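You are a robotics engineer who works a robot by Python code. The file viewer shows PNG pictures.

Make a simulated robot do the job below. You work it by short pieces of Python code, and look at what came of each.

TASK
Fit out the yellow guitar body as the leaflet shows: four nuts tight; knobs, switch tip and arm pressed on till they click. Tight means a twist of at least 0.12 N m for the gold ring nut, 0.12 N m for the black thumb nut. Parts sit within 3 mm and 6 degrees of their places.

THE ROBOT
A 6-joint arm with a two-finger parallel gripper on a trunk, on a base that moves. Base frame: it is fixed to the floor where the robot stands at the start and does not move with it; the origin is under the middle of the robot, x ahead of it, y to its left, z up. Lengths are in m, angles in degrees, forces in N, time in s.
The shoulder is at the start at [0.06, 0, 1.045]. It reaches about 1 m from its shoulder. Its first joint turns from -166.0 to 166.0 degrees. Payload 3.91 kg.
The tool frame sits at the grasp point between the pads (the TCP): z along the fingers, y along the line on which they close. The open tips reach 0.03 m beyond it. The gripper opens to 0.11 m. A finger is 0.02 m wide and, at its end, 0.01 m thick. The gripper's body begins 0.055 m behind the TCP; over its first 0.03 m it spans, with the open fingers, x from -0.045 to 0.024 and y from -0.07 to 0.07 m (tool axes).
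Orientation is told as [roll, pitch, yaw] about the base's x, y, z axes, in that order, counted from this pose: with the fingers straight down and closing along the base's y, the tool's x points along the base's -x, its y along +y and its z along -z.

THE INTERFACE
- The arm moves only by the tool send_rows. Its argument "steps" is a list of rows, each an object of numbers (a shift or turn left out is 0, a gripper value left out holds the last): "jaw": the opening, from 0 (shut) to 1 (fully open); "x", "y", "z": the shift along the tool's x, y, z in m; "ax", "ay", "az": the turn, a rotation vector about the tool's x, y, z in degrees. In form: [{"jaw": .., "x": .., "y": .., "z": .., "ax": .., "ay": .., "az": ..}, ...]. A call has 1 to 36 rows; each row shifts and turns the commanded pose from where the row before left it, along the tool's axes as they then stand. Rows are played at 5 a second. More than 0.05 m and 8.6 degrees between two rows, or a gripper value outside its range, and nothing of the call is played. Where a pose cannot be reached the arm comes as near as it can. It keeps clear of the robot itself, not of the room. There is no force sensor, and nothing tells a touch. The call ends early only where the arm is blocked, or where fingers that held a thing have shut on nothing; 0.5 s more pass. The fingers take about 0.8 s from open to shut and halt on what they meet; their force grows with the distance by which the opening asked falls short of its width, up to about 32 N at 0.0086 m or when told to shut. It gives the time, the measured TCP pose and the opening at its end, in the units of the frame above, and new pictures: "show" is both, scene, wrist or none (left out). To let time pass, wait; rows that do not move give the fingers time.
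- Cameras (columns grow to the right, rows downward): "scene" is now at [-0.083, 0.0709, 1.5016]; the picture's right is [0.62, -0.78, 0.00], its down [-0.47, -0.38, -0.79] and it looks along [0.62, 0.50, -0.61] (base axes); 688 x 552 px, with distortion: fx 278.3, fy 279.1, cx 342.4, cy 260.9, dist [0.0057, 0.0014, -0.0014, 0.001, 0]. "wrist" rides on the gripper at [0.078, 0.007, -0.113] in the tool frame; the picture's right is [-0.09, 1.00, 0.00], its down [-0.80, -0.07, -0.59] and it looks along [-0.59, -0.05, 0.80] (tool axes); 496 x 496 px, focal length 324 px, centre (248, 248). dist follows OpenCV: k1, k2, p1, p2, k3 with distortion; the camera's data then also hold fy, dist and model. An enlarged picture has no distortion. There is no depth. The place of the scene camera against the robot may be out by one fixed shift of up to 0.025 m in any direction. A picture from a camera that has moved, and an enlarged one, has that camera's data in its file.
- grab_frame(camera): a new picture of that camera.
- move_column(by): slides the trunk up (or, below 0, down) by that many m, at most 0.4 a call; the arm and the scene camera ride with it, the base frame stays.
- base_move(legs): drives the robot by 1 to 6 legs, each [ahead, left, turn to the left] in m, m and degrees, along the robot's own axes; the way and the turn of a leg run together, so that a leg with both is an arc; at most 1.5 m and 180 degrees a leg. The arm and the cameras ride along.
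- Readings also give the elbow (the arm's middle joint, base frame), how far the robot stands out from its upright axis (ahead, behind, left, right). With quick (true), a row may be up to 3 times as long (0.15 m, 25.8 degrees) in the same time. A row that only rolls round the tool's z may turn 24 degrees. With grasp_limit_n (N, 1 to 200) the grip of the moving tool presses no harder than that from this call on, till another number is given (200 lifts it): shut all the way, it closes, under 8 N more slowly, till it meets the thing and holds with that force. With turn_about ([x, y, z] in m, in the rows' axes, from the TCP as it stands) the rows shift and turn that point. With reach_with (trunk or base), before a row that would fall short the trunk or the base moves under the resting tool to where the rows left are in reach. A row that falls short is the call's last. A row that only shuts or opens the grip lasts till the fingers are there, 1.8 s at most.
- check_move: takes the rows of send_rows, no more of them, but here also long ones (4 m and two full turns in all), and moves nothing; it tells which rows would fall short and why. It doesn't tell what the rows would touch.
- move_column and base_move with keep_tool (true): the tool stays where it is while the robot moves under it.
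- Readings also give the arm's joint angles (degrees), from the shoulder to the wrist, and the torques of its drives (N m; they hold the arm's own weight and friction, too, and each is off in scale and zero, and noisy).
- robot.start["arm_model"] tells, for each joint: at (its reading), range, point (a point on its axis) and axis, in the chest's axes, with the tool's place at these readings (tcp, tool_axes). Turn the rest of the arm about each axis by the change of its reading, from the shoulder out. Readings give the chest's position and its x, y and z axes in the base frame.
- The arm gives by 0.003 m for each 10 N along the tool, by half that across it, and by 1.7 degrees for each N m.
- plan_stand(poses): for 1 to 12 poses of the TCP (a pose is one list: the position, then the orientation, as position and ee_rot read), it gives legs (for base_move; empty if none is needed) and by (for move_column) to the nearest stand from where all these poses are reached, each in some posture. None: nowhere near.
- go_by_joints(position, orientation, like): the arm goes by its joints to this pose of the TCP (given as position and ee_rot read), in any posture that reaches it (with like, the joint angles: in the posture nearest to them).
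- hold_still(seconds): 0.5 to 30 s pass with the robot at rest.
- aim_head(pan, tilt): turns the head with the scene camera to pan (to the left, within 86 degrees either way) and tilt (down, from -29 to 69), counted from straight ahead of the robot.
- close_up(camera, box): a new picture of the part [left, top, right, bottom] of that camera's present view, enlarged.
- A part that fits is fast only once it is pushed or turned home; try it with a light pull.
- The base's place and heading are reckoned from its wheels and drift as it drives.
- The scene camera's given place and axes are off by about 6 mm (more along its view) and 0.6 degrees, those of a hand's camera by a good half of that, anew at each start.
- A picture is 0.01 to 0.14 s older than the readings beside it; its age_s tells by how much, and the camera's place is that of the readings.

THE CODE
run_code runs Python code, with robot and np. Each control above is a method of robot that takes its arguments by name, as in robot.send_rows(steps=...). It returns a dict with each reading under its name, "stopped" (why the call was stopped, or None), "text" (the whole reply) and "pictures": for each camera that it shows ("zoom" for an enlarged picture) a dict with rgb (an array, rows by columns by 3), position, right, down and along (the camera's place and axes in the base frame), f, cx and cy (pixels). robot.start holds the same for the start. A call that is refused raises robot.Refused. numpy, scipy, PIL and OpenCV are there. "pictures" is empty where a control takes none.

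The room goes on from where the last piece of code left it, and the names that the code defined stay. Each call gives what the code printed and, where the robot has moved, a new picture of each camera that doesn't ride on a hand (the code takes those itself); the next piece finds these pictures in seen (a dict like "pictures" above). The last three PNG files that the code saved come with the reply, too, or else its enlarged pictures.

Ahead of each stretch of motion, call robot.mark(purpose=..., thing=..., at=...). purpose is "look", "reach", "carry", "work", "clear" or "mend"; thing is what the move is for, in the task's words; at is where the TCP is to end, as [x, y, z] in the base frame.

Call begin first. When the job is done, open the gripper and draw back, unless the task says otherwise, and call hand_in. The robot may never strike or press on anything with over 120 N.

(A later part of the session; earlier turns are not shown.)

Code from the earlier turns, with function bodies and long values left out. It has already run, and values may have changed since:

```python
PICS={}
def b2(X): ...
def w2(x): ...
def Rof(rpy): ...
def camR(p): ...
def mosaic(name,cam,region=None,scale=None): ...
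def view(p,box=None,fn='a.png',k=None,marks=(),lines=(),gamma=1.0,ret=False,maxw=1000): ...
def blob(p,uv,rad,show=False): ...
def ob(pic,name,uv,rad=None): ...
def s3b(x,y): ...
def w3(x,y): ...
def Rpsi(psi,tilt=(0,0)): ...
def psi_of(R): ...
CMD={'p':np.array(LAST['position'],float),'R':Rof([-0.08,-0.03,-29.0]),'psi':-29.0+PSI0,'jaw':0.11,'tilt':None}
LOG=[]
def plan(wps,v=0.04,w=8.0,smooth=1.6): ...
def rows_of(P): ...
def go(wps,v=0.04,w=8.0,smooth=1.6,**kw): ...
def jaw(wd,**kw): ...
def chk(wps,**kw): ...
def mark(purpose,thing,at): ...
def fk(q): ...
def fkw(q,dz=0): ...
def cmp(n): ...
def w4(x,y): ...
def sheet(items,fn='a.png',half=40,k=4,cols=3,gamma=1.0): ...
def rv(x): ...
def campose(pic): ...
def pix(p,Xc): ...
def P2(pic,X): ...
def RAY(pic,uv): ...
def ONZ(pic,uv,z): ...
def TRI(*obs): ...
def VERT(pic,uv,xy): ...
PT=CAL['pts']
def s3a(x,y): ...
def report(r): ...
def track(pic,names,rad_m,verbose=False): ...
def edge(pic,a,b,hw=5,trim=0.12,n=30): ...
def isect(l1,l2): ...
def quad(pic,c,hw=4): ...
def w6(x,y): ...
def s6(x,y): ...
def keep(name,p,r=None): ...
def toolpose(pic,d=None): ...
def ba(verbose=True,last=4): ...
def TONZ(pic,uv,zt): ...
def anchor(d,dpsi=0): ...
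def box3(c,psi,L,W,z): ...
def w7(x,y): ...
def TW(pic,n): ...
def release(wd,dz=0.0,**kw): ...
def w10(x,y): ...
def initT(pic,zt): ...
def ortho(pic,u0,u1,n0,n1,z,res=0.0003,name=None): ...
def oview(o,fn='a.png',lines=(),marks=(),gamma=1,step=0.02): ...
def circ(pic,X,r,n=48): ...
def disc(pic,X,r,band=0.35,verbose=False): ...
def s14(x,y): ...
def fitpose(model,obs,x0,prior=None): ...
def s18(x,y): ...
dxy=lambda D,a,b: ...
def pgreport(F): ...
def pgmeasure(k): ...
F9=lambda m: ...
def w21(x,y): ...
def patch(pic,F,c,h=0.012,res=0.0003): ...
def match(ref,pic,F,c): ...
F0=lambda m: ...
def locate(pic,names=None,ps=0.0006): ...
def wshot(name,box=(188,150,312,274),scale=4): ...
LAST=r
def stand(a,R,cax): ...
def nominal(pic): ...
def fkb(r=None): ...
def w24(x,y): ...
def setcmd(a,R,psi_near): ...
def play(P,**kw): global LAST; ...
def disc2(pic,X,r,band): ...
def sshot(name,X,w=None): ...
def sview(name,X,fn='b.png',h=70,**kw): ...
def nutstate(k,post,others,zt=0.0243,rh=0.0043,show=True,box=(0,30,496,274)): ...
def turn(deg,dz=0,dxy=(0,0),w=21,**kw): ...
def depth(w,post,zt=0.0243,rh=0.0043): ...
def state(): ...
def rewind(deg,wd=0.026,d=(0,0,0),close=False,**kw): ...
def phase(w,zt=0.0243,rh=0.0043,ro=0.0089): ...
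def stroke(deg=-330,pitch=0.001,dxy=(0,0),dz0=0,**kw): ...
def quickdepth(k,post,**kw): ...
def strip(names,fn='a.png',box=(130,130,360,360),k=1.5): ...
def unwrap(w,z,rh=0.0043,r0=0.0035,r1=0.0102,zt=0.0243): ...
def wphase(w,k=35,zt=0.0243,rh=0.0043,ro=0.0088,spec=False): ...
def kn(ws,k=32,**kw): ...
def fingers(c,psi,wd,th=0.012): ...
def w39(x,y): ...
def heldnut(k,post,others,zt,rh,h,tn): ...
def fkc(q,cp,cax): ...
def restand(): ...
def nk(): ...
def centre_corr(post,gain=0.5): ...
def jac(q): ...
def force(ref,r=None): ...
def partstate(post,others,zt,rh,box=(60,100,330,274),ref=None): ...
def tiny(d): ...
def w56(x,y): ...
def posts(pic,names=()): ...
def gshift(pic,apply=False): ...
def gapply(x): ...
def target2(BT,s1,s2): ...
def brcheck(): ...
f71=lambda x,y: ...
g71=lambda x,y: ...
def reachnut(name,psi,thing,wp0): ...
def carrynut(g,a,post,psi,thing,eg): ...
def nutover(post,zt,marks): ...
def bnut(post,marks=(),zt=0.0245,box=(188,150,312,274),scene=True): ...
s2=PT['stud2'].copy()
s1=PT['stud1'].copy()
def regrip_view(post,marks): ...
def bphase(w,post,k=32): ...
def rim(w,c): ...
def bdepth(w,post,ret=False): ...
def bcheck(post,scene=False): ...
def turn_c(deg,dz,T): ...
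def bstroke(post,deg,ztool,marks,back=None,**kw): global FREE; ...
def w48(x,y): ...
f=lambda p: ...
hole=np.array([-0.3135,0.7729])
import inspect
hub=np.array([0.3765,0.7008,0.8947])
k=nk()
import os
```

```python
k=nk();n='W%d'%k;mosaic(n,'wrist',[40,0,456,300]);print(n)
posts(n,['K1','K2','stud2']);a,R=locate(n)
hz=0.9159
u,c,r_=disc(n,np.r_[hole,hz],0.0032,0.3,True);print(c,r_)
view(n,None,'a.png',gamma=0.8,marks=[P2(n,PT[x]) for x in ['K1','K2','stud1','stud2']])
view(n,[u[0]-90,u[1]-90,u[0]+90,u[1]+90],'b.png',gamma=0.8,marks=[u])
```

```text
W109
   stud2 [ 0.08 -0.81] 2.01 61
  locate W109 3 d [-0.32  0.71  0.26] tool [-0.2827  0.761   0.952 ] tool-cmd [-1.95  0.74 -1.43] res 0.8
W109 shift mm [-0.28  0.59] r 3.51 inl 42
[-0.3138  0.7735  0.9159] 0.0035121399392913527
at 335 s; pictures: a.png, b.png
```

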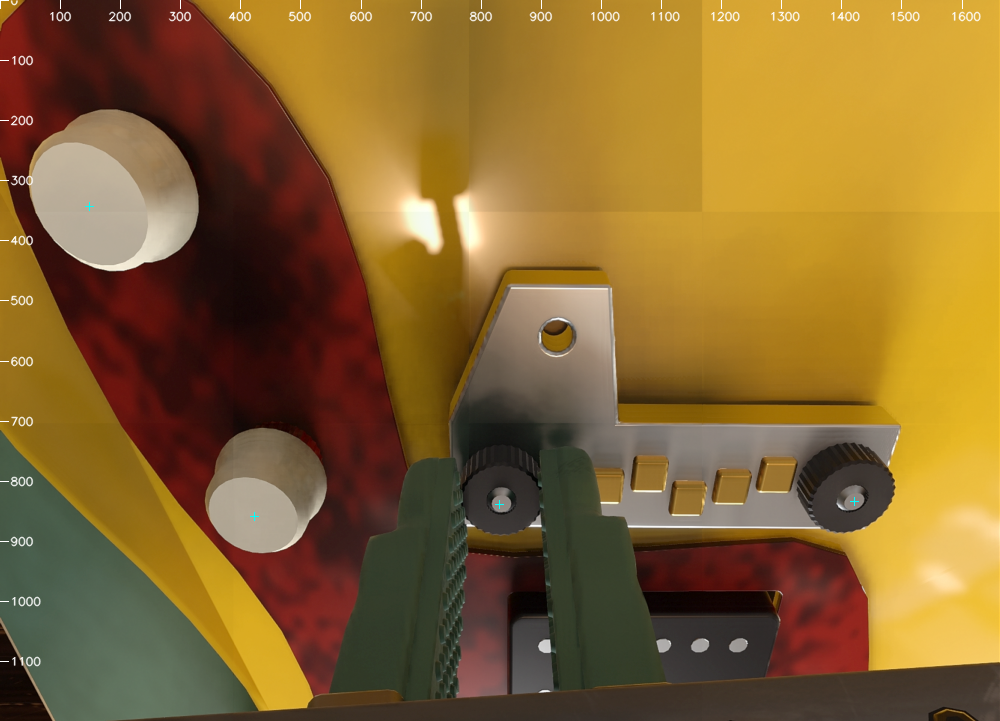

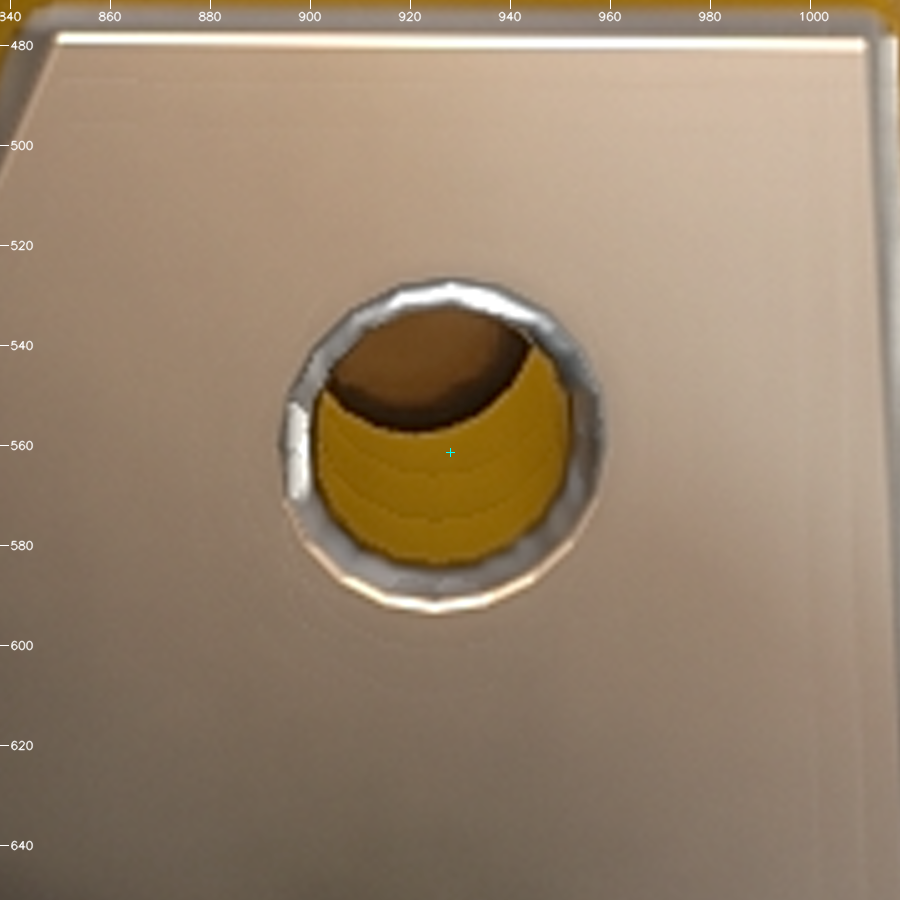

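```python
for uv in [(926.5,560),(894,560),(959,560),(927,527),(926,593.5)]: print(ONZ('W109',np.array(uv,float),hz))
print(ONZ('W109',np.array([926.5,558.]),hz-0.0008))
H0=ONZ('W109',np.array([926.5,560.2]),hz);print(H0)
# stud1 check
print(disc('W109',PT['stud1'],0.002,0.25,True))
# previous travel logs from guitar to tray
for i,(c,r) in enumerate(LOG):
    p=b2(c['p'])
    if p[0]>0.1: print(i,np.round(p,4),round(float(c['psi']),1),round(float(c['jaw']),4),r['joint angles'])
```

```text
[-0.314   0.7733  0.9159]
[-0.3141  0.7695  0.9159]
[-0.3138  0.7771  0.9159]
[-0.3178  0.7733  0.9159]
[-0.31    0.7733  0.9159]
[-0.3139  0.7734  0.9151]
[-0.3139  0.7733  0.9159]
W109 shift mm [-0.21  0.36] r 2.03 inl 61
(array([833.7989, 837.5598]), array([-0.2828,  0.7611,  0.926 ]), np.float64(0.002028723502272627))
0 [0.2616 0.6341 0.9167] -3.4 0.052 [-75.7, 34.0, 0.0, 105.8, -0.3, 40.0, 79.9]
1 [0.2616 0.6341 0.9167] -3.4 0.0 [-75.5, 33.9, 0.0, 105.7, 0.3, 40.4, 79.2]
7 [0.1686 0.6541 0.9165] -10.9 0.052 [-89.5, 33.3, 0.0, 106.9, 0.4, 39.6, 100.8]
8 [0.1686 0.6541 0.9165] -10.9 0.0 [-89.6, 33.3, 0.0, 106.8, 0.2, 39.8, 101.1]
13 [0.2828 0.8125 0.922 ] 89.6 0.064 [-77.9, 49.2, 0.0, 73.4, 0.1, 57.3, -11.1]
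14 [0.2846 0.813  0.9072] 89.8 0.064 [-77.7, 50.5, 0.0, 73.6, 0.1, 55.8, -11.3]
15 [0.2846 0.813  0.9072] 89.8 0.0 [-77.8, 50.6, 0.0, 73.4, 0.0, 56.0, -11.5]
16 [0.2846 0.813  0.94  ] 89.8 0.0 [-77.8, 47.7, 0.0, 72.5, 0.0, 59.7, -11.5]
20 [0.3412 0.6456 0.918 ] 200.0 0.034 [-66.0, 37.9, 0.0, 97.3, 0.3, 44.8, -133.3]
21 [0.3411 0.6442 0.8993] 200.0 0.034 [-65.8, 39.9, 0.0, 98.1, 0.3, 42.1, -133.5]
22 [0.3411 0.6442 0.8993] 200.0 0.0 [-65.9, 39.9, 0.0, 98.2, 0.3, 41.8, -133.5]
39 [0.4037 0.7357 0.917 ] 215.0 0.03 [-42.3, 46.6, 0.0, 80.3, -0.2, 53.3, -151.8]
40 [0.4044 0.7366 0.9033] 215.0 0.03 [-42.3, 48.1, 0.0, 80.5, -0.2, 51.7, -151.9]
41 [0.4044 0.7366 0.9041] 215.0 0.0 [-42.1, 47.9, 0.0, 80.4, 0.1, 51.8, -152.3]
53 [0.4578 0.7428 0.908 ] 70.0 0.036 [-37.6, 51.0, 0.0, 73.1, 0.1, 56.0, -11.7]
54 [0.456  0.7441 0.908 ] 70.0 0.0 [-37.9, 50.9, 0.0, 73.0, 0.1, 56.2, -11.4]
71 [0.4663 0.9086 0.9087] 85.0 0.037 [-44.0, 67.9, 0.0, 36.7, 0.1, 75.5, -20.5]
72 [0.4663 0.9086 0.9087] 85.0 0.0 [-44.0, 68.0, 0.0, 36.6, 0.1, 75.6, -20.4]
78 [0.1139 0.6538 0.9072] 75.0 0.026 [-77.2, 32.8, 0.0, 111.7, 0.4, 35.6, 22.5]
79 [0.1125 0.6548 0.9072] 75.0 0.0 [-77.6, 32.8, 0.0, 111.5, 0.3, 35.8, 22.9]
87 [0.413  0.8276 0.917 ] 92.1 0.042 [-45.3, 55.0, 0.0, 62.5, 0.1, 62.7, -26.1]
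88 [0.4134 0.8267 0.9034] 92.1 0.042 [-45.2, 55.9, 0.0, 63.4, 0.1, 60.9, -26.2]
89 [0.4134 0.8267 0.9034] 92.1 0.0 [-45.1, 55.9, 0.0, 63.6, 0.3, 60.5, -26.4]
94 [0.3303 0.7139 0.917 ] 205.0 0.03 [-48.9, 41.4, 0.0, 90.9, -0.1, 47.6, -135.4]
95 [0.3304 0.7124 0.9037] 205.0 0.03 [-48.9, 42.5, 0.0, 91.7, -0.1, 45.8, -135.4]
96 [0.3311 0.7132 0.9033] 205.0 0.0 [-48.7, 42.8, 0.0, 91.4, 0.0, 45.9, -135.7]
118 [0.3302 0.7803 0.917 ] 190.0 0.029 [-51.3, 47.1, 0.0, 79.5, 0.7, 53.5, -118.6]
119 [0.332  0.778  0.9064] 190.0 0.029 [-50.9, 48.0, 0.0, 80.0, 0.7, 52.1, -119.0]
120 [0.3316 0.778  0.9065] 190.0 0.0 [-51.2, 48.1, 0.0, 79.9, 0.2, 52.2, -118.5]
at 335 s; pictures: none, as the robot has not moved
```

```python
c0=b2(CMD['p'])
mark('clear','black thumb nut',[c0[0],c0[1],0.99])
release(0.028)
g=np.array([hub[0]+0.0018,hub[1]-0.0011,0.9190])
mark('reach','tremolo arm',g)
go([(None,None,0.992,None,None,0.025),(g[0]-0.03,g[1]+0.003,0.985,-18,0.030,0.045),(g[0],g[1],0.955,-18,None,0.03),(g[0],g[1],g[2],None,None,0.014)])
k=nk();n='W%d'%k;mosaic(n,'wrist',[130,100,370,300]);sshot('S%d'%k,hub+[0.04,-0.012,0],n)
print(n,fkb())
view(n,None,'a.png',gamma=0.8,marks=[P2(n,hub)]);view('S%d'%k,None,'b.png',gamma=0.8)
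```

```text
t=335.4 stop=None cmd=[-0.2807  0.7602  0.9534] psi=2.5 fk-cmd=[-2.   0.1 -1.1] rot=[0.18 0.31 0.04] read-cmd=[ 0.7  2.7 -1.5] grip=0.028 chestz=1.0443
   q=[-114.4, 50.3, 0.0, 65.2, 0.0, 64.2, 132.5] tq=[0.37, -24.67, 0.35, -7.97, -0.93, 0.04, -0.01]
t=341.0 stop=None cmd=[0.3783 0.6997 0.919 ] psi=-18.0 fk-cmd=[-2.7  1.7 -5.9] rot=[0.18 0.21 0.37] read-cmd=[ 0.7  0.2 -6.2] grip=0.028 chestz=1.0452
   q=[-43.2, 42.8, 0.0, 88.7, 0.1, 48.3, 81.4] tq=[-0.27, -21.03, 0.18, -5.89, -0.77, 0.02, -0.04]
W110 (array([0.3756, 0.7014, 0.9131]), array([[-0.953 ,  0.3028, -0.0002],
       [ 0.3028,  0.953 ,  0.0032],
       [ 0.0012,  0.0029, -1.    ]]))
at 341 s; pictures: scene, a.png, b.png
```

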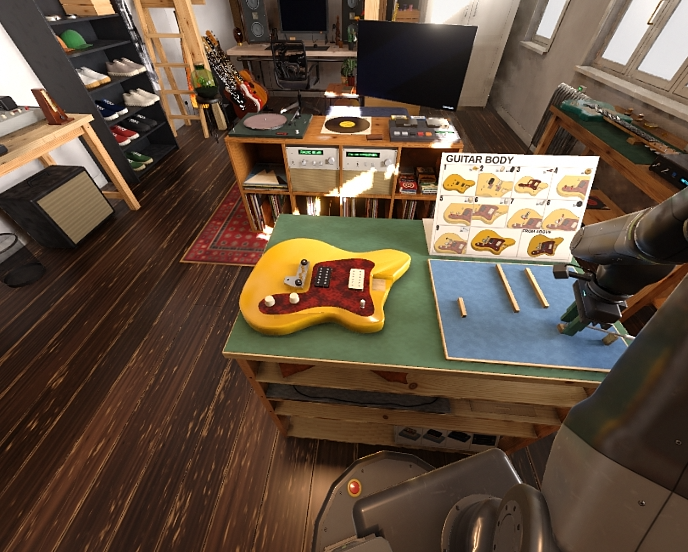

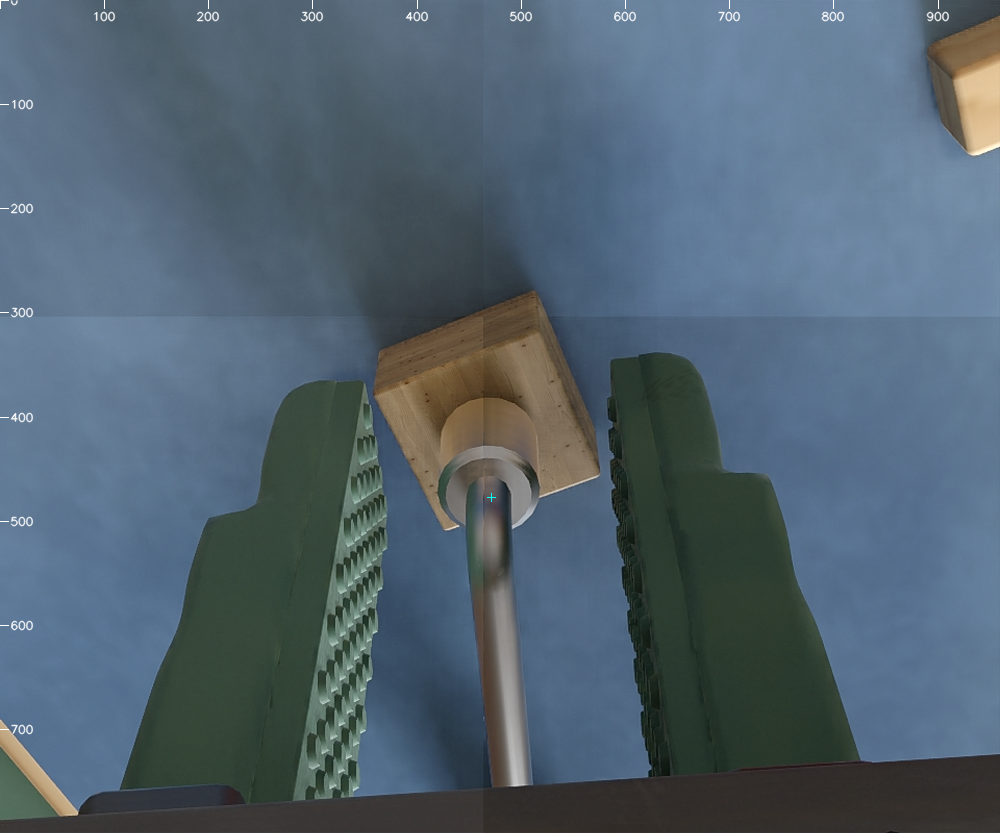

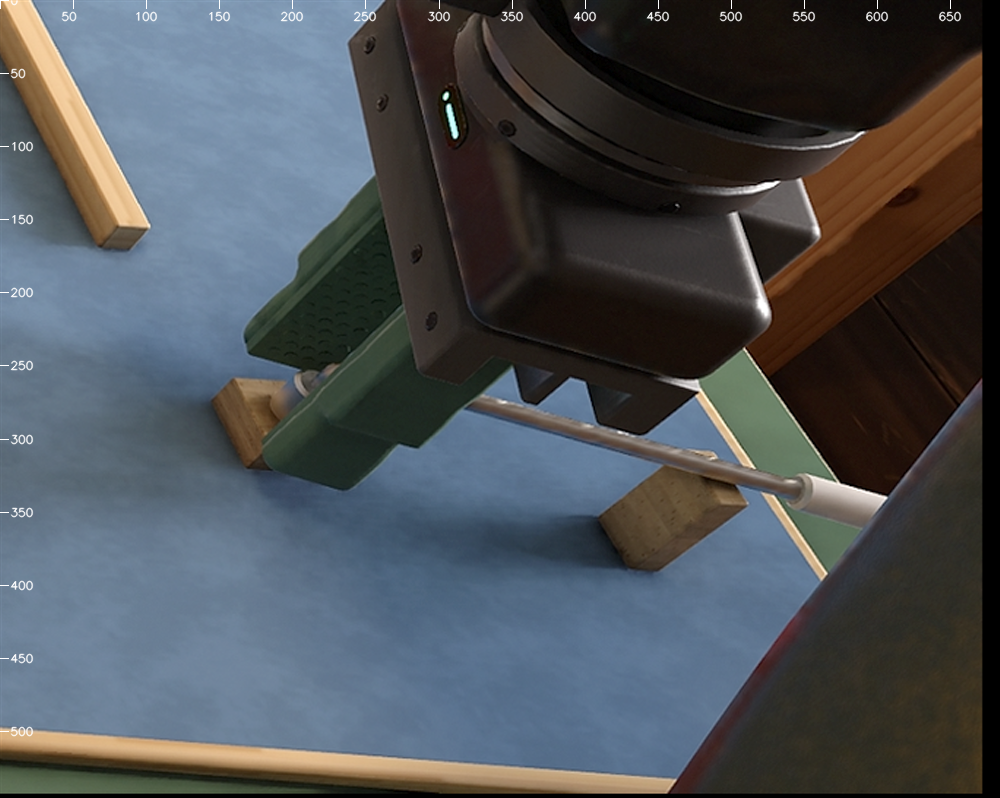

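```python
n='W110';a,R=toolpose(n);print(a)
u,c,r_=disc(n,hub,0.00477,0.15,True);print(c,(c-a)@R)
def cyl(c,r,z0,z1): return [circ(np.r_[c[:2],z0],r),circ(np.r_[c[:2],z1],r)]
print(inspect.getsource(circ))
view(n,[390,340,560,600],'a.png',gamma=0.8,lines=[P2(n,circ(c,r_)),P2(n,circ(c-[0,0,0.001],0.00575)),P2(n,circ(np.r_[c[:2],0.8817],0.00575))])
view(n,[390,340,560,600],'b.png',gamma=0.8)
for uv in [(474,580),(492,750)]: print(TONZ(n,np.array(uv,float),a[2]-0.906))
```

```text
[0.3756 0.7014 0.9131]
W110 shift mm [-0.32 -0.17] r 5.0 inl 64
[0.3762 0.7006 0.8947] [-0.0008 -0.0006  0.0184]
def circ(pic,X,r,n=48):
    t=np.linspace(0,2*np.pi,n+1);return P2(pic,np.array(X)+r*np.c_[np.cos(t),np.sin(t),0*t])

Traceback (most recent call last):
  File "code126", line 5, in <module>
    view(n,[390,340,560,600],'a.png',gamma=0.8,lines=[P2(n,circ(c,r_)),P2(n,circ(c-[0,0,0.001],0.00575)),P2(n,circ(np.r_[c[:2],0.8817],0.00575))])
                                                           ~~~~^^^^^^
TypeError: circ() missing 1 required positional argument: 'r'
at 341 s; pictures: none, as the robot has not moved
```

```python
view(n,[390,340,560,600],'a.png',gamma=0.8,lines=[circ(n,c,r_),circ(n,c-[0,0,0.001],0.006),circ(n,np.r_[c[:2],0.8827],0.006)])
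view(n,[390,340,560,600],'b.png',gamma=0.8)
for uv in [(474,580),(492,750)]: print(TONZ(n,np.array(uv,float),a[2]-0.906))
```

```text
[-0.0084 -0.0007  0.0071]
[-0.036  -0.0009  0.0071]
at 341 s; pictures: a.png, b.png
```

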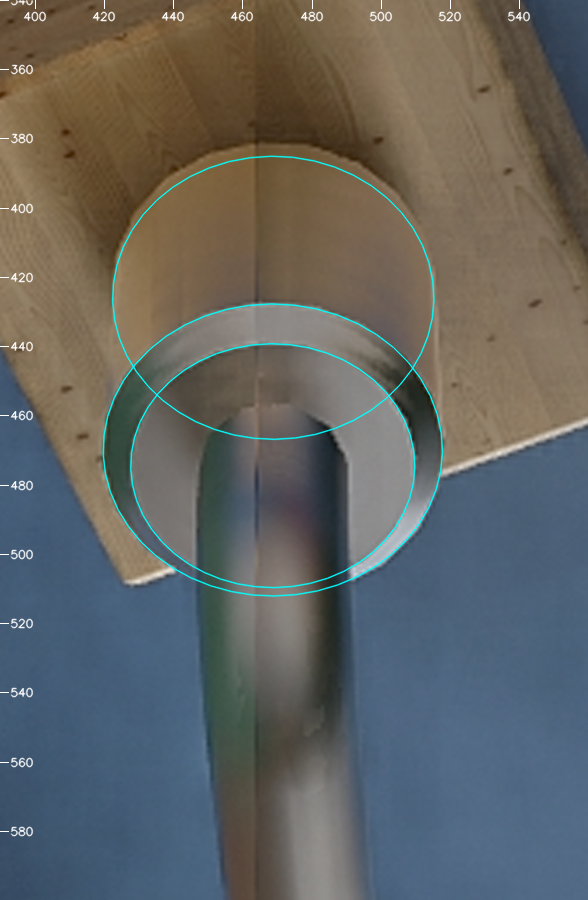

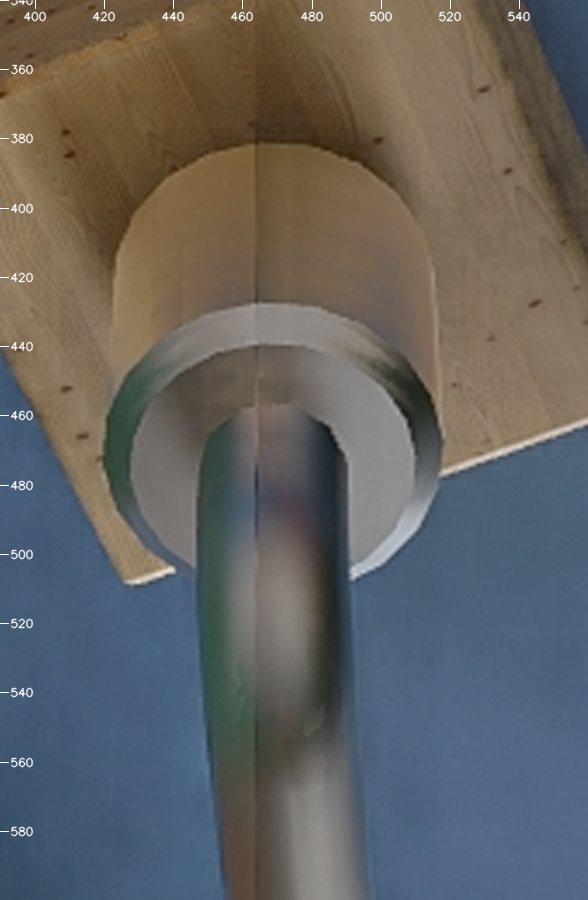

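```python
s=state();s[:3]+=[0.0005,-0.0007,0.0022];s[4]=0.020;t=s.copy();t[4]=0.0
play(np.array([s,t]),grasp_limit_n=200)
k=nk();n='W%d'%k;mosaic(n,'wrist',[130,100,370,300]);a,R=toolpose(n);print(n,a)
u,c,r_=disc(n,hub,0.005,0.15,True);print(c,(c-a)@R)
view(n,[300,250,650,780],'a.png',gamma=0.8,lines=[circ(n,c,r_)])
```

```text
t=341.9 stop=None cmd=[0.3788 0.699  0.9212] psi=-18.0 fk-cmd=[-2.5  1.8 -6. ] rot=[0.09 0.26 0.37] read-cmd=[ 0.7  1.1 -6.7] grip=0.0104 chestz=1.0452
   q=[-43.1, 42.6, 0.0, 88.6, 0.1, 48.7, 81.3] tq=[-0.1, -20.11, 0.11, -5.78, -0.73, 0.01, -0.07]
W111 [0.3763 0.7008 0.9152]
W111 shift mm [-0.15  0.05] r 5.0 inl 59
[0.3763 0.7008 0.8947] [-0.      0.0001  0.0205]
at 342 s; pictures: scene, a.png
```

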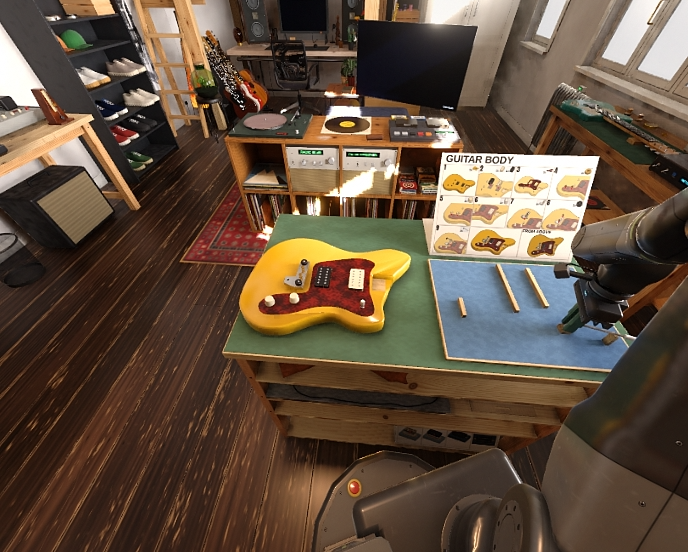

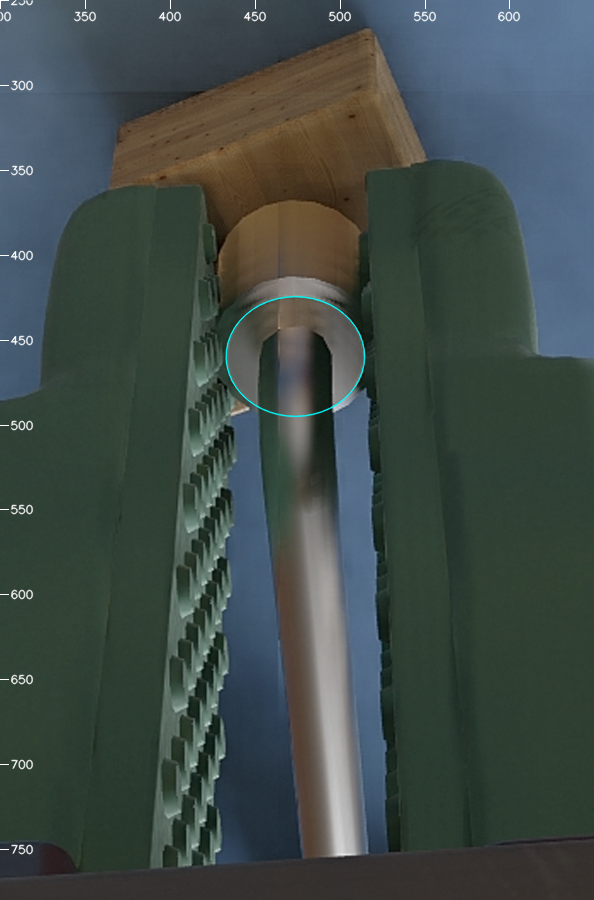

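```python
mark('carry','tremolo arm',[H0[0]+0.0013,H0[1]-0.0004,0.950])
go([(None,None,0.937,None,None,0.007),(None,None,0.962,None,None,0.018)])
k=nk();n='W%d'%k;mosaic(n,'wrist',[130,100,370,300]);a,R=toolpose(n);print(n,a);sshot('S%d'%k,hub+[0.05,-0.015,0.03],n)
ht=a+R@np.array([0,0.0001,0.0205])
u,c,r_=disc(n,ht,0.005,0.15,True);print(c,(c-a)@R)
view(n,[300,250,650,780],'a.png',gamma=0.8,lines=[circ(n,c,r_)])
dz=a-np.array([0.3763,0.7008,0.9152])
view('S%d'%k,None,'b.png',gamma=0.8,marks=[P2('S%d'%k,np.array(x)+dz) for x in [(0.474,0.6695,0.907),(0.500,0.660,0.9077)]])
```

```text
t=343.6 stop=None cmd=[0.3788 0.699  0.962 ] psi=-18.0 fk-cmd=[-2.3  2.1 -6.7] rot=[0.09 0.26 0.38] read-cmd=[ 0.3  2.6 -7. ] grip=0.0104 chestz=1.0452
   q=[-43.1, 38.7, 0.0, 87.1, 0.1, 54.1, 81.3] tq=[0.0, -19.93, 0.3, -6.86, -0.89, 0.04, -0.1]
W112 [0.3765 0.7011 0.9553]
W112 shift mm [ 0.01 -0.04] r 5.0 inl 56
[0.3765 0.7012 0.9348] [-0.      0.0001  0.0205]
at 344 s; pictures: scene, a.png, b.png
```

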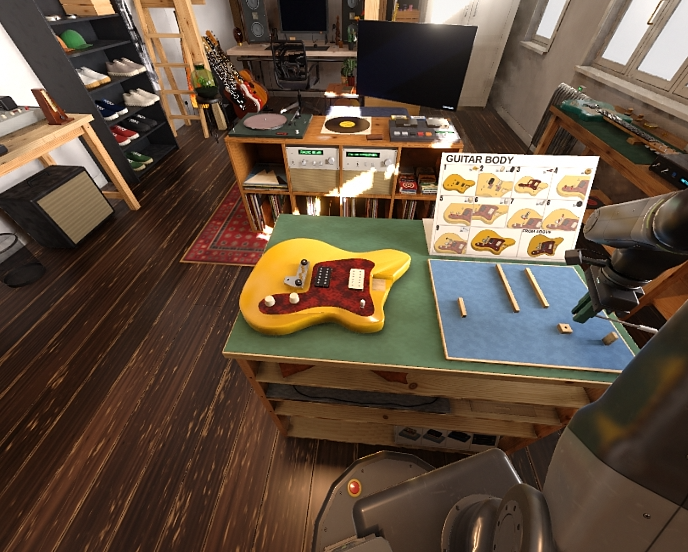

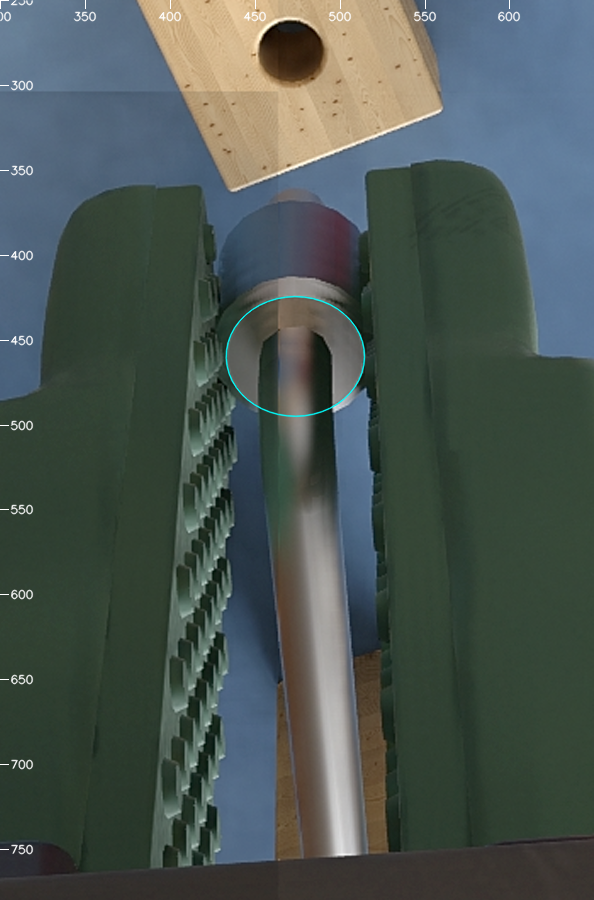

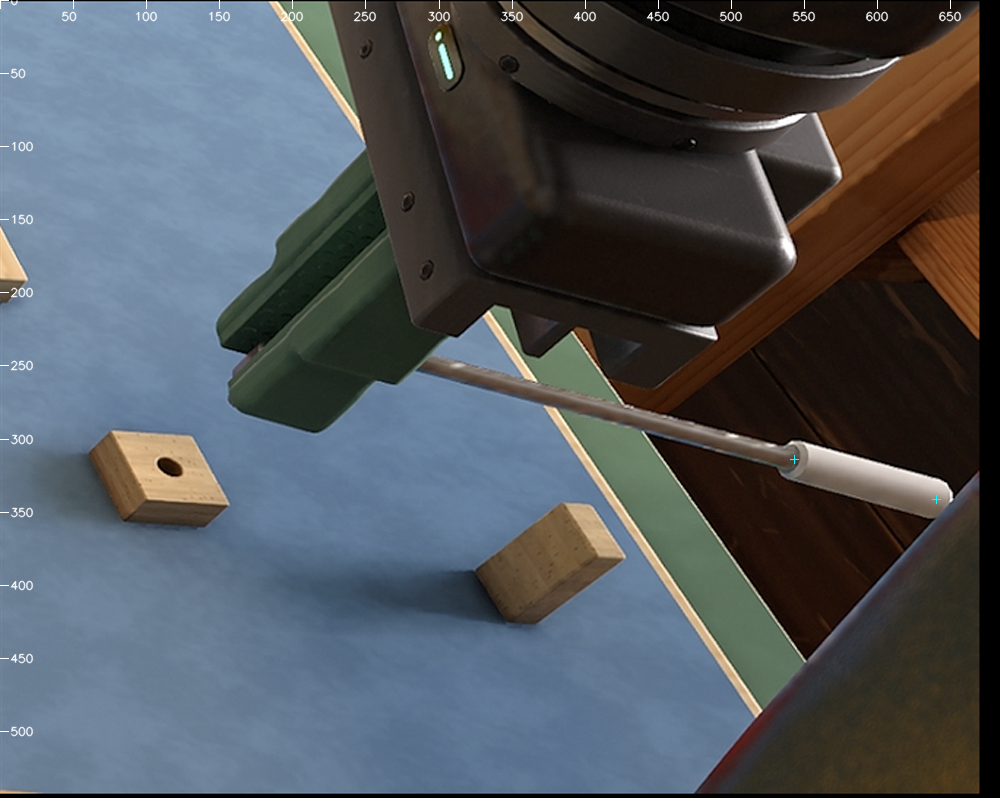

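```python
def tc(n,z,r,x=0,y=0.0001):
    a,R=toolpose(n);t=np.linspace(0,2*np.pi,49);return P2(n,a+(np.c_[x+r*np.cos(t),y+r*np.sin(t),z+0*t])@R.T)
view(n,[430,340,520,420],'a.png',gamma=0.8)
view(n,[430,340,520,420],'b.png',gamma=0.8,lines=[tc(n,0.0335,0.006),(tc(n,0.0415,0.003),(255,0,255)),(tc(n,0.0425,0.0025),(0,255,0))])
# rod direction in hand and on the tray
print(np.degrees(np.arctan2(0.660-0.7008,0.500-0.3764)), np.degrees(np.arctan2(-R[1,0],-R[0,0])))
print('body dir',np.degrees(np.arctan2(*(s2-s1)[[1,0]]))-90)
```

```text
-18.267906207241097 -17.624867116336212
body dir -1.7189476132442252
at 344 s; pictures: a.png, b.png
```

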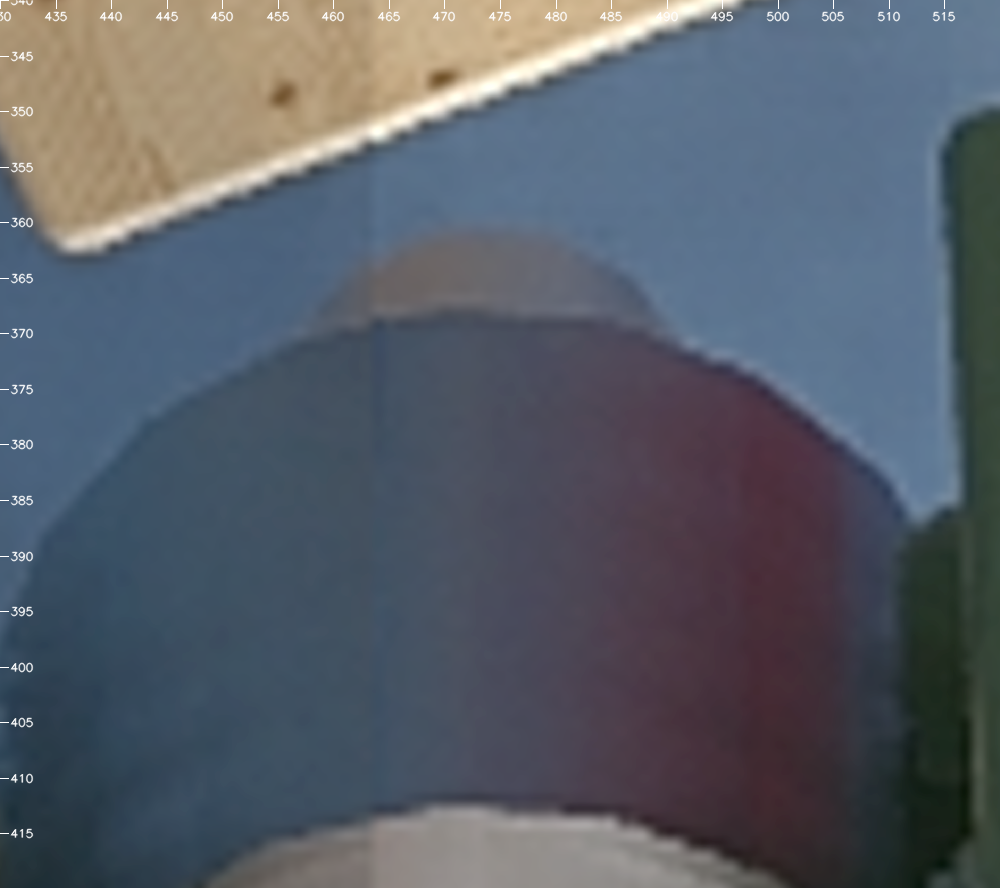

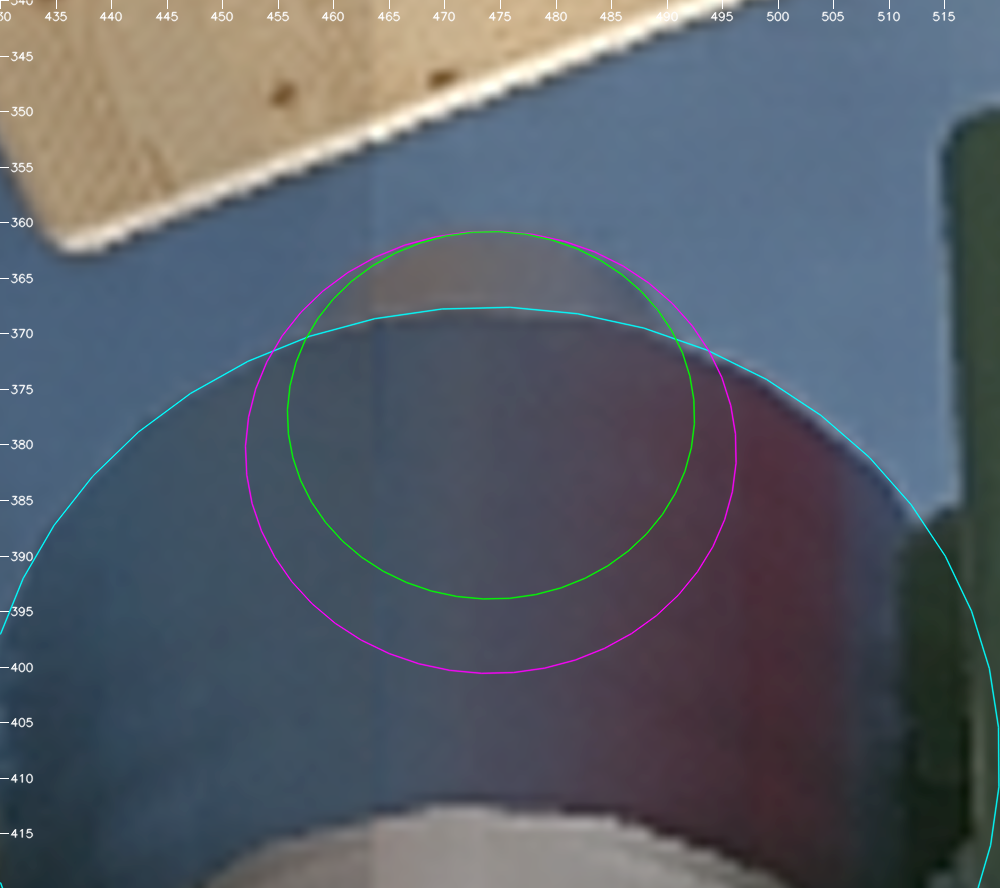

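```python
g=np.array([H0[0]+0.0015,H0[1]-0.0006,0.967])
go([(0.33,0.704,1.0,None,None,0.03),(g[0]+0.025,g[1]-0.002,1.003,-19.2,None,0.042),(g[0],g[1],0.985,None,None,0.022),(g[0],g[1],g[2],None,None,0.009)])
def arm_look(show=True):
    k=nk();n='W%d'%k;mosaic(n,'wrist',[40,40,456,300]);posts(n,['K1','K2','stud2']);a,R=locate(n)
    sshot('S%d'%k,H0+[0.05,-0.015,0.015],n)
    ht=a+R@np.array([0,0.0001,0.0205]);u,c,r_=disc(n,ht,0.005,0.15,True);print('hub top',c,'in tool',(c-a)@R)
    tip=a+R@np.array([0,0.0001,0.0435]);print('tip-H0 mm',np.round((tip-H0)*1000,2),'yaw',np.degrees(np.arctan2(-R[1,0],-R[0,0])))
    view(n,[u[0]-170,u[1]-260,u[0]+170,u[1]+140],'a.png',gamma=0.8,lines=[circ(n,c,r_),circ(n,H0,0.0039)])
    view('S%d'%k,None,'b.png',gamma=0.8,marks=[P2('S%d'%k,a+R@x) for x in HT])
    return n,a,R
a0,R0=toolpose('W111');HT=[(np.array(x)-a0)@R0 for x in [(0.474,0.6695,0.907),(0.500,0.660,0.9077)]]
n,a,R=arm_look();FREE=LAST
```

```text
t=349.1 stop=None cmd=[-0.3124  0.7727  0.967 ] psi=-19.2 fk-cmd=[-2.1 -0.7 -2.7] rot=[0.1  0.23 0.43] read-cmd=[ 1.3  0.6 -2.4] grip=0.0104 chestz=1.0449
   q=[-115.7, 52.9, 0.0, 57.8, 0.0, 69.1, 155.1] tq=[-0.03, -27.39, 0.67, -8.18, -0.96, 0.0, -0.1]
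   stud2 [-0.22 -0.56] 2.03 64
  locate W113 3 d [-0.04  0.59  0.04] tool [-0.3146  0.7726  0.9644] tool-cmd [-2.14 -0.15 -2.64] res 1.7
W113 shift mm [-0.01 -0.04] r 5.0 inl 56
hub top [-0.3146  0.7727  0.9439] in tool [-0.      0.0001  0.0205]
tip-H0 mm [-0.63 -0.54  4.96] yaw -18.836010138442713
at 349 s; pictures: scene, a.png, b.png
```

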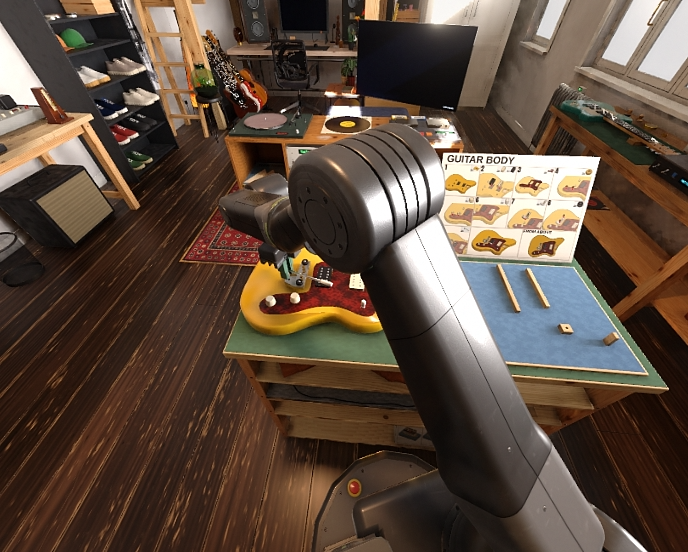

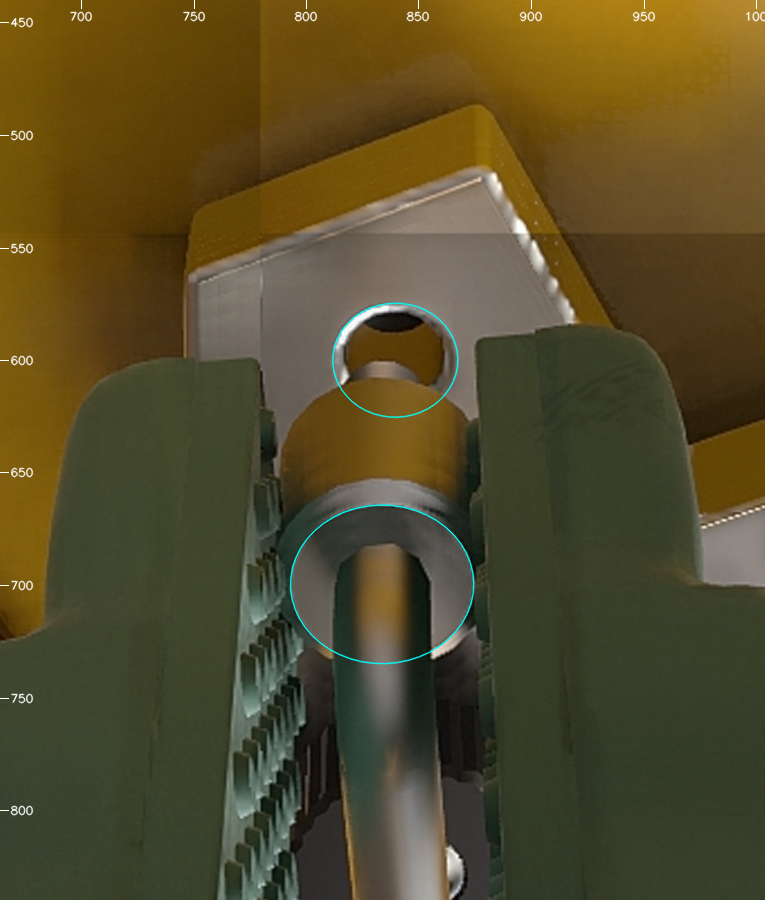

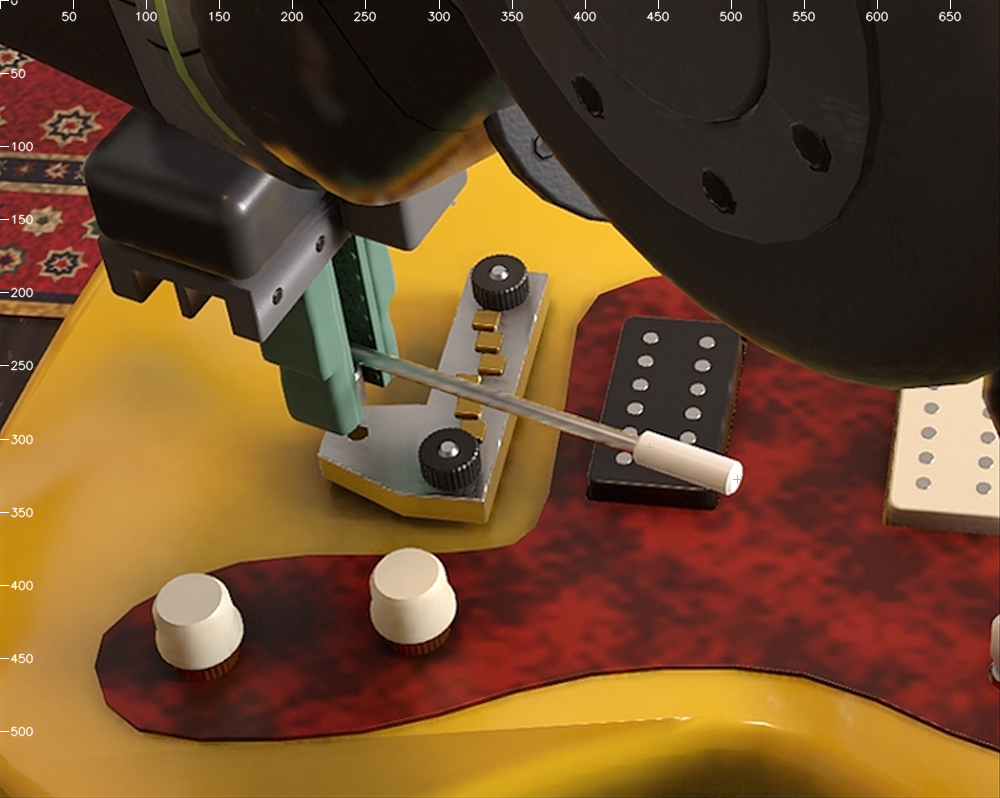

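```python
s=state();s[:2]+=[0.0006,0.0005];P=[]
for dz in (0.002,0.0045,0.007,0.0095,0.0115):
    t=s.copy();t[2]-=dz;P.append(t)
play(np.array(P));print(force(FREE))
n,a,R=arm_look()
```

```text
Traceback (most recent call last):
  File "code132", line 4, in <module>
    play(np.array(P));print(force(FREE))
    ~~~~^^^^^^^^^^^^^
  File "code56", line 12, in play
    r=robot.send_rows(steps=rows[i:i+36],**kw);LAST=r
Refused: row 1 steps farther than a row can; nothing moved
at 349 s; pictures: scene
```

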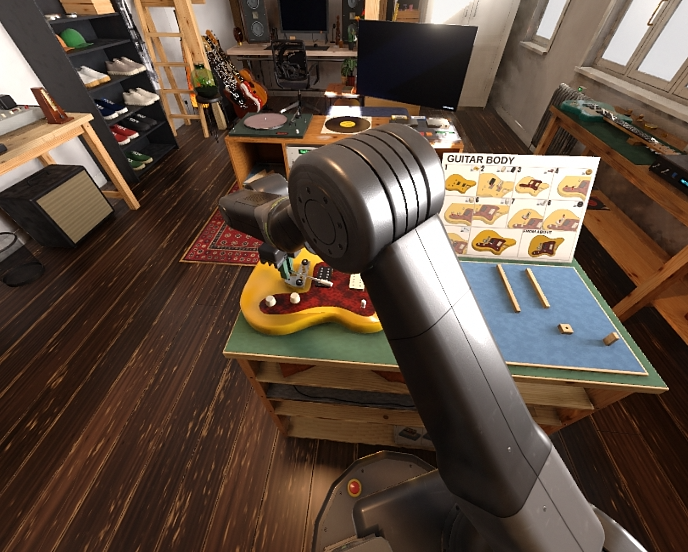

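```python
import types
mine={'R0','a0','H0','HT','tc','cyl','hz','g','t','s','P','dz','c0','hub','ht','k','n','a','R','u','c','r_','f','i','r','p','uv'}
import dis
def gl(co):
    o={i.argval for i in dis.get_instructions(co) if i.opname=='LOAD_GLOBAL'}
    for x in co.co_consts:
        if isinstance(x,types.CodeType): o|=gl(x)
    return o
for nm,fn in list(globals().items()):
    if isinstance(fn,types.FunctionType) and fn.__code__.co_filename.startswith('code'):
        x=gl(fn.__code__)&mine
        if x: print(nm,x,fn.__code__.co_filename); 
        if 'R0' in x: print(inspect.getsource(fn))
print(CMD)
```

```text
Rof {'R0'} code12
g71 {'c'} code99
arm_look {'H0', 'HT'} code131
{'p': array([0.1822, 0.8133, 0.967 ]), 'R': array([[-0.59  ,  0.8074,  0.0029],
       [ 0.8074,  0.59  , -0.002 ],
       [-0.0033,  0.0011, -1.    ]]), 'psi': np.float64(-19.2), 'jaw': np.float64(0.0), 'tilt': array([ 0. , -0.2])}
at 349 s; pictures: none, as the robot has not moved
```

```python
R0=np.diag([-1.,1.,-1.])
print(np.abs(Rpsi(CMD['psi'],CMD['tilt'])-CMD['R']).max())
print(rows_of(np.array(P))[0])
n,a,R=arm_look()
```

```text
0.0
[{'jaw': 0.0, 'x': -0.0003956, 'y': 0.0006672, 'z': 0.0020021}, {'jaw': 0.0, 'x': 8.2e-06, 'y': -2.9e-06, 'z': 0.0025}, {'jaw': 0.0, 'x': 8.2e-06, 'y': -2.9e-06, 'z': 0.0025}, {'jaw': 0.0, 'x': 8.2e-06, 'y': -2.9e-06, 'z': 0.0025}, {'jaw': 0.0, 'x': 6.6e-06, 'y': -2.3e-06, 'z': 0.002}]
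   stud2 [-0.23 -0.57] 2.03 64
  locate W114 3 d [-0.04  0.6   0.04] tool [-0.3146  0.7726  0.9644] tool-cmd [-2.13 -0.14 -2.64] res 1.7
W114 shift mm [-0.02 -0.04] r 4.99 inl 58
hub top [-0.3146  0.7727  0.9439] in tool [0.     0.0001 0.0205]
tip-H0 mm [-0.62 -0.53  4.96] yaw -18.835368732212597
at 349 s; pictures: a.png, b.png
```

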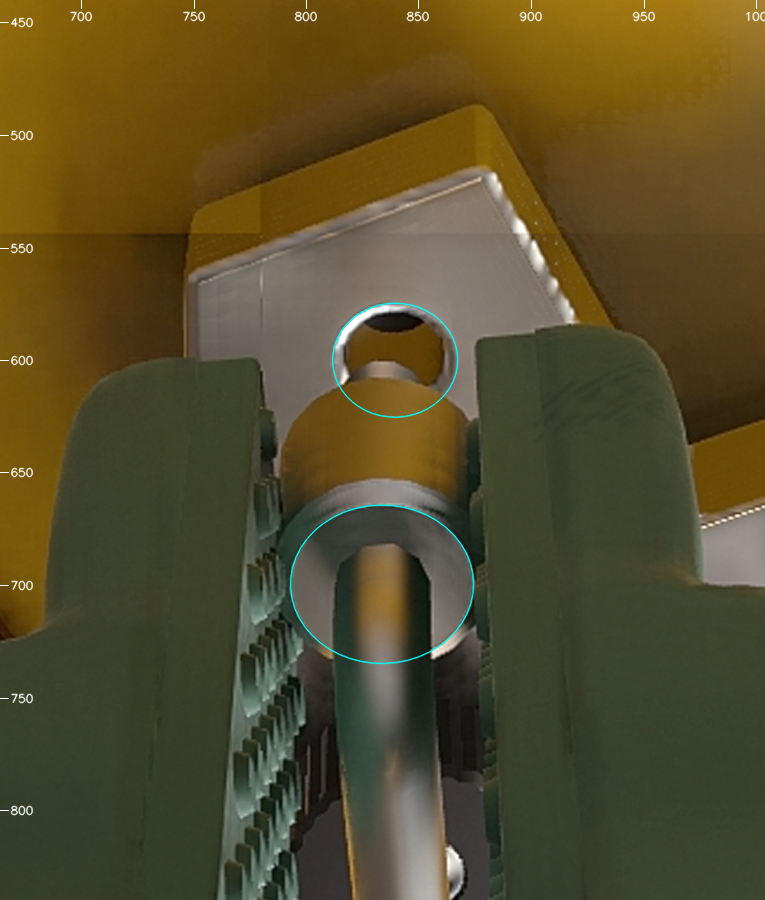

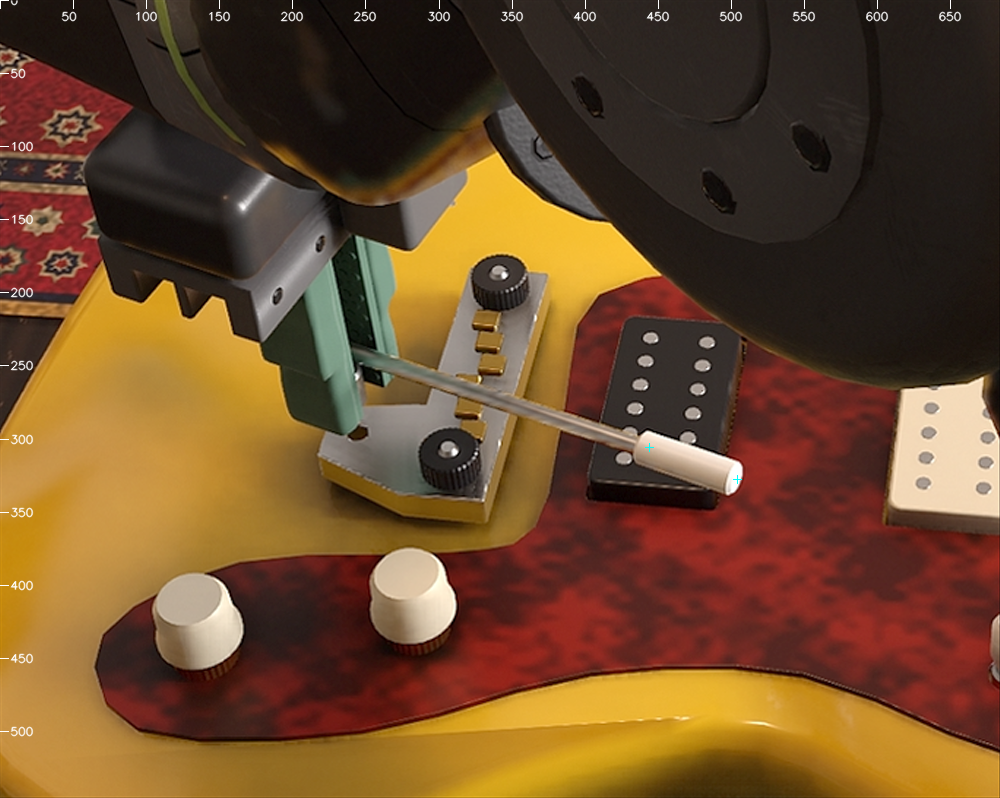

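```python
play(np.array(P));print(force(FREE))
n,a,R=arm_look()
```

```text
t=350.4 stop=None cmd=[-0.3118  0.7732  0.9555] psi=-19.2 fk-cmd=[-2.8 -1.2 -2.8] rot=[0.1  0.23 0.43] read-cmd=[ 0.9  1.4 -1.4] grip=0.0104 chestz=1.0449
   q=[-115.7, 53.7, 0.0, 58.3, 0.0, 67.8, 155.1] tq=[-0.74, -26.19, 0.43, -7.98, -1.0, -0.15, -0.01]
[ 0.4 -0.7  1.6]
   stud2 [-0.95 -1.02] 2.01 68
  locate W115 2 d [0.47 0.98 0.29] tool [-0.3142  0.773   0.953 ] tool-cmd [-2.36 -0.24 -2.48] res 0.9
W115 shift mm [-0.03 -0.03] r 4.99 inl 56
hub top [-0.3142  0.7731  0.9325] in tool [0.     0.0001 0.0205]
tip-H0 mm [-0.24 -0.13 -6.38] yaw -18.85289436774278
at 350 s; pictures: scene, a.png, b.png
```

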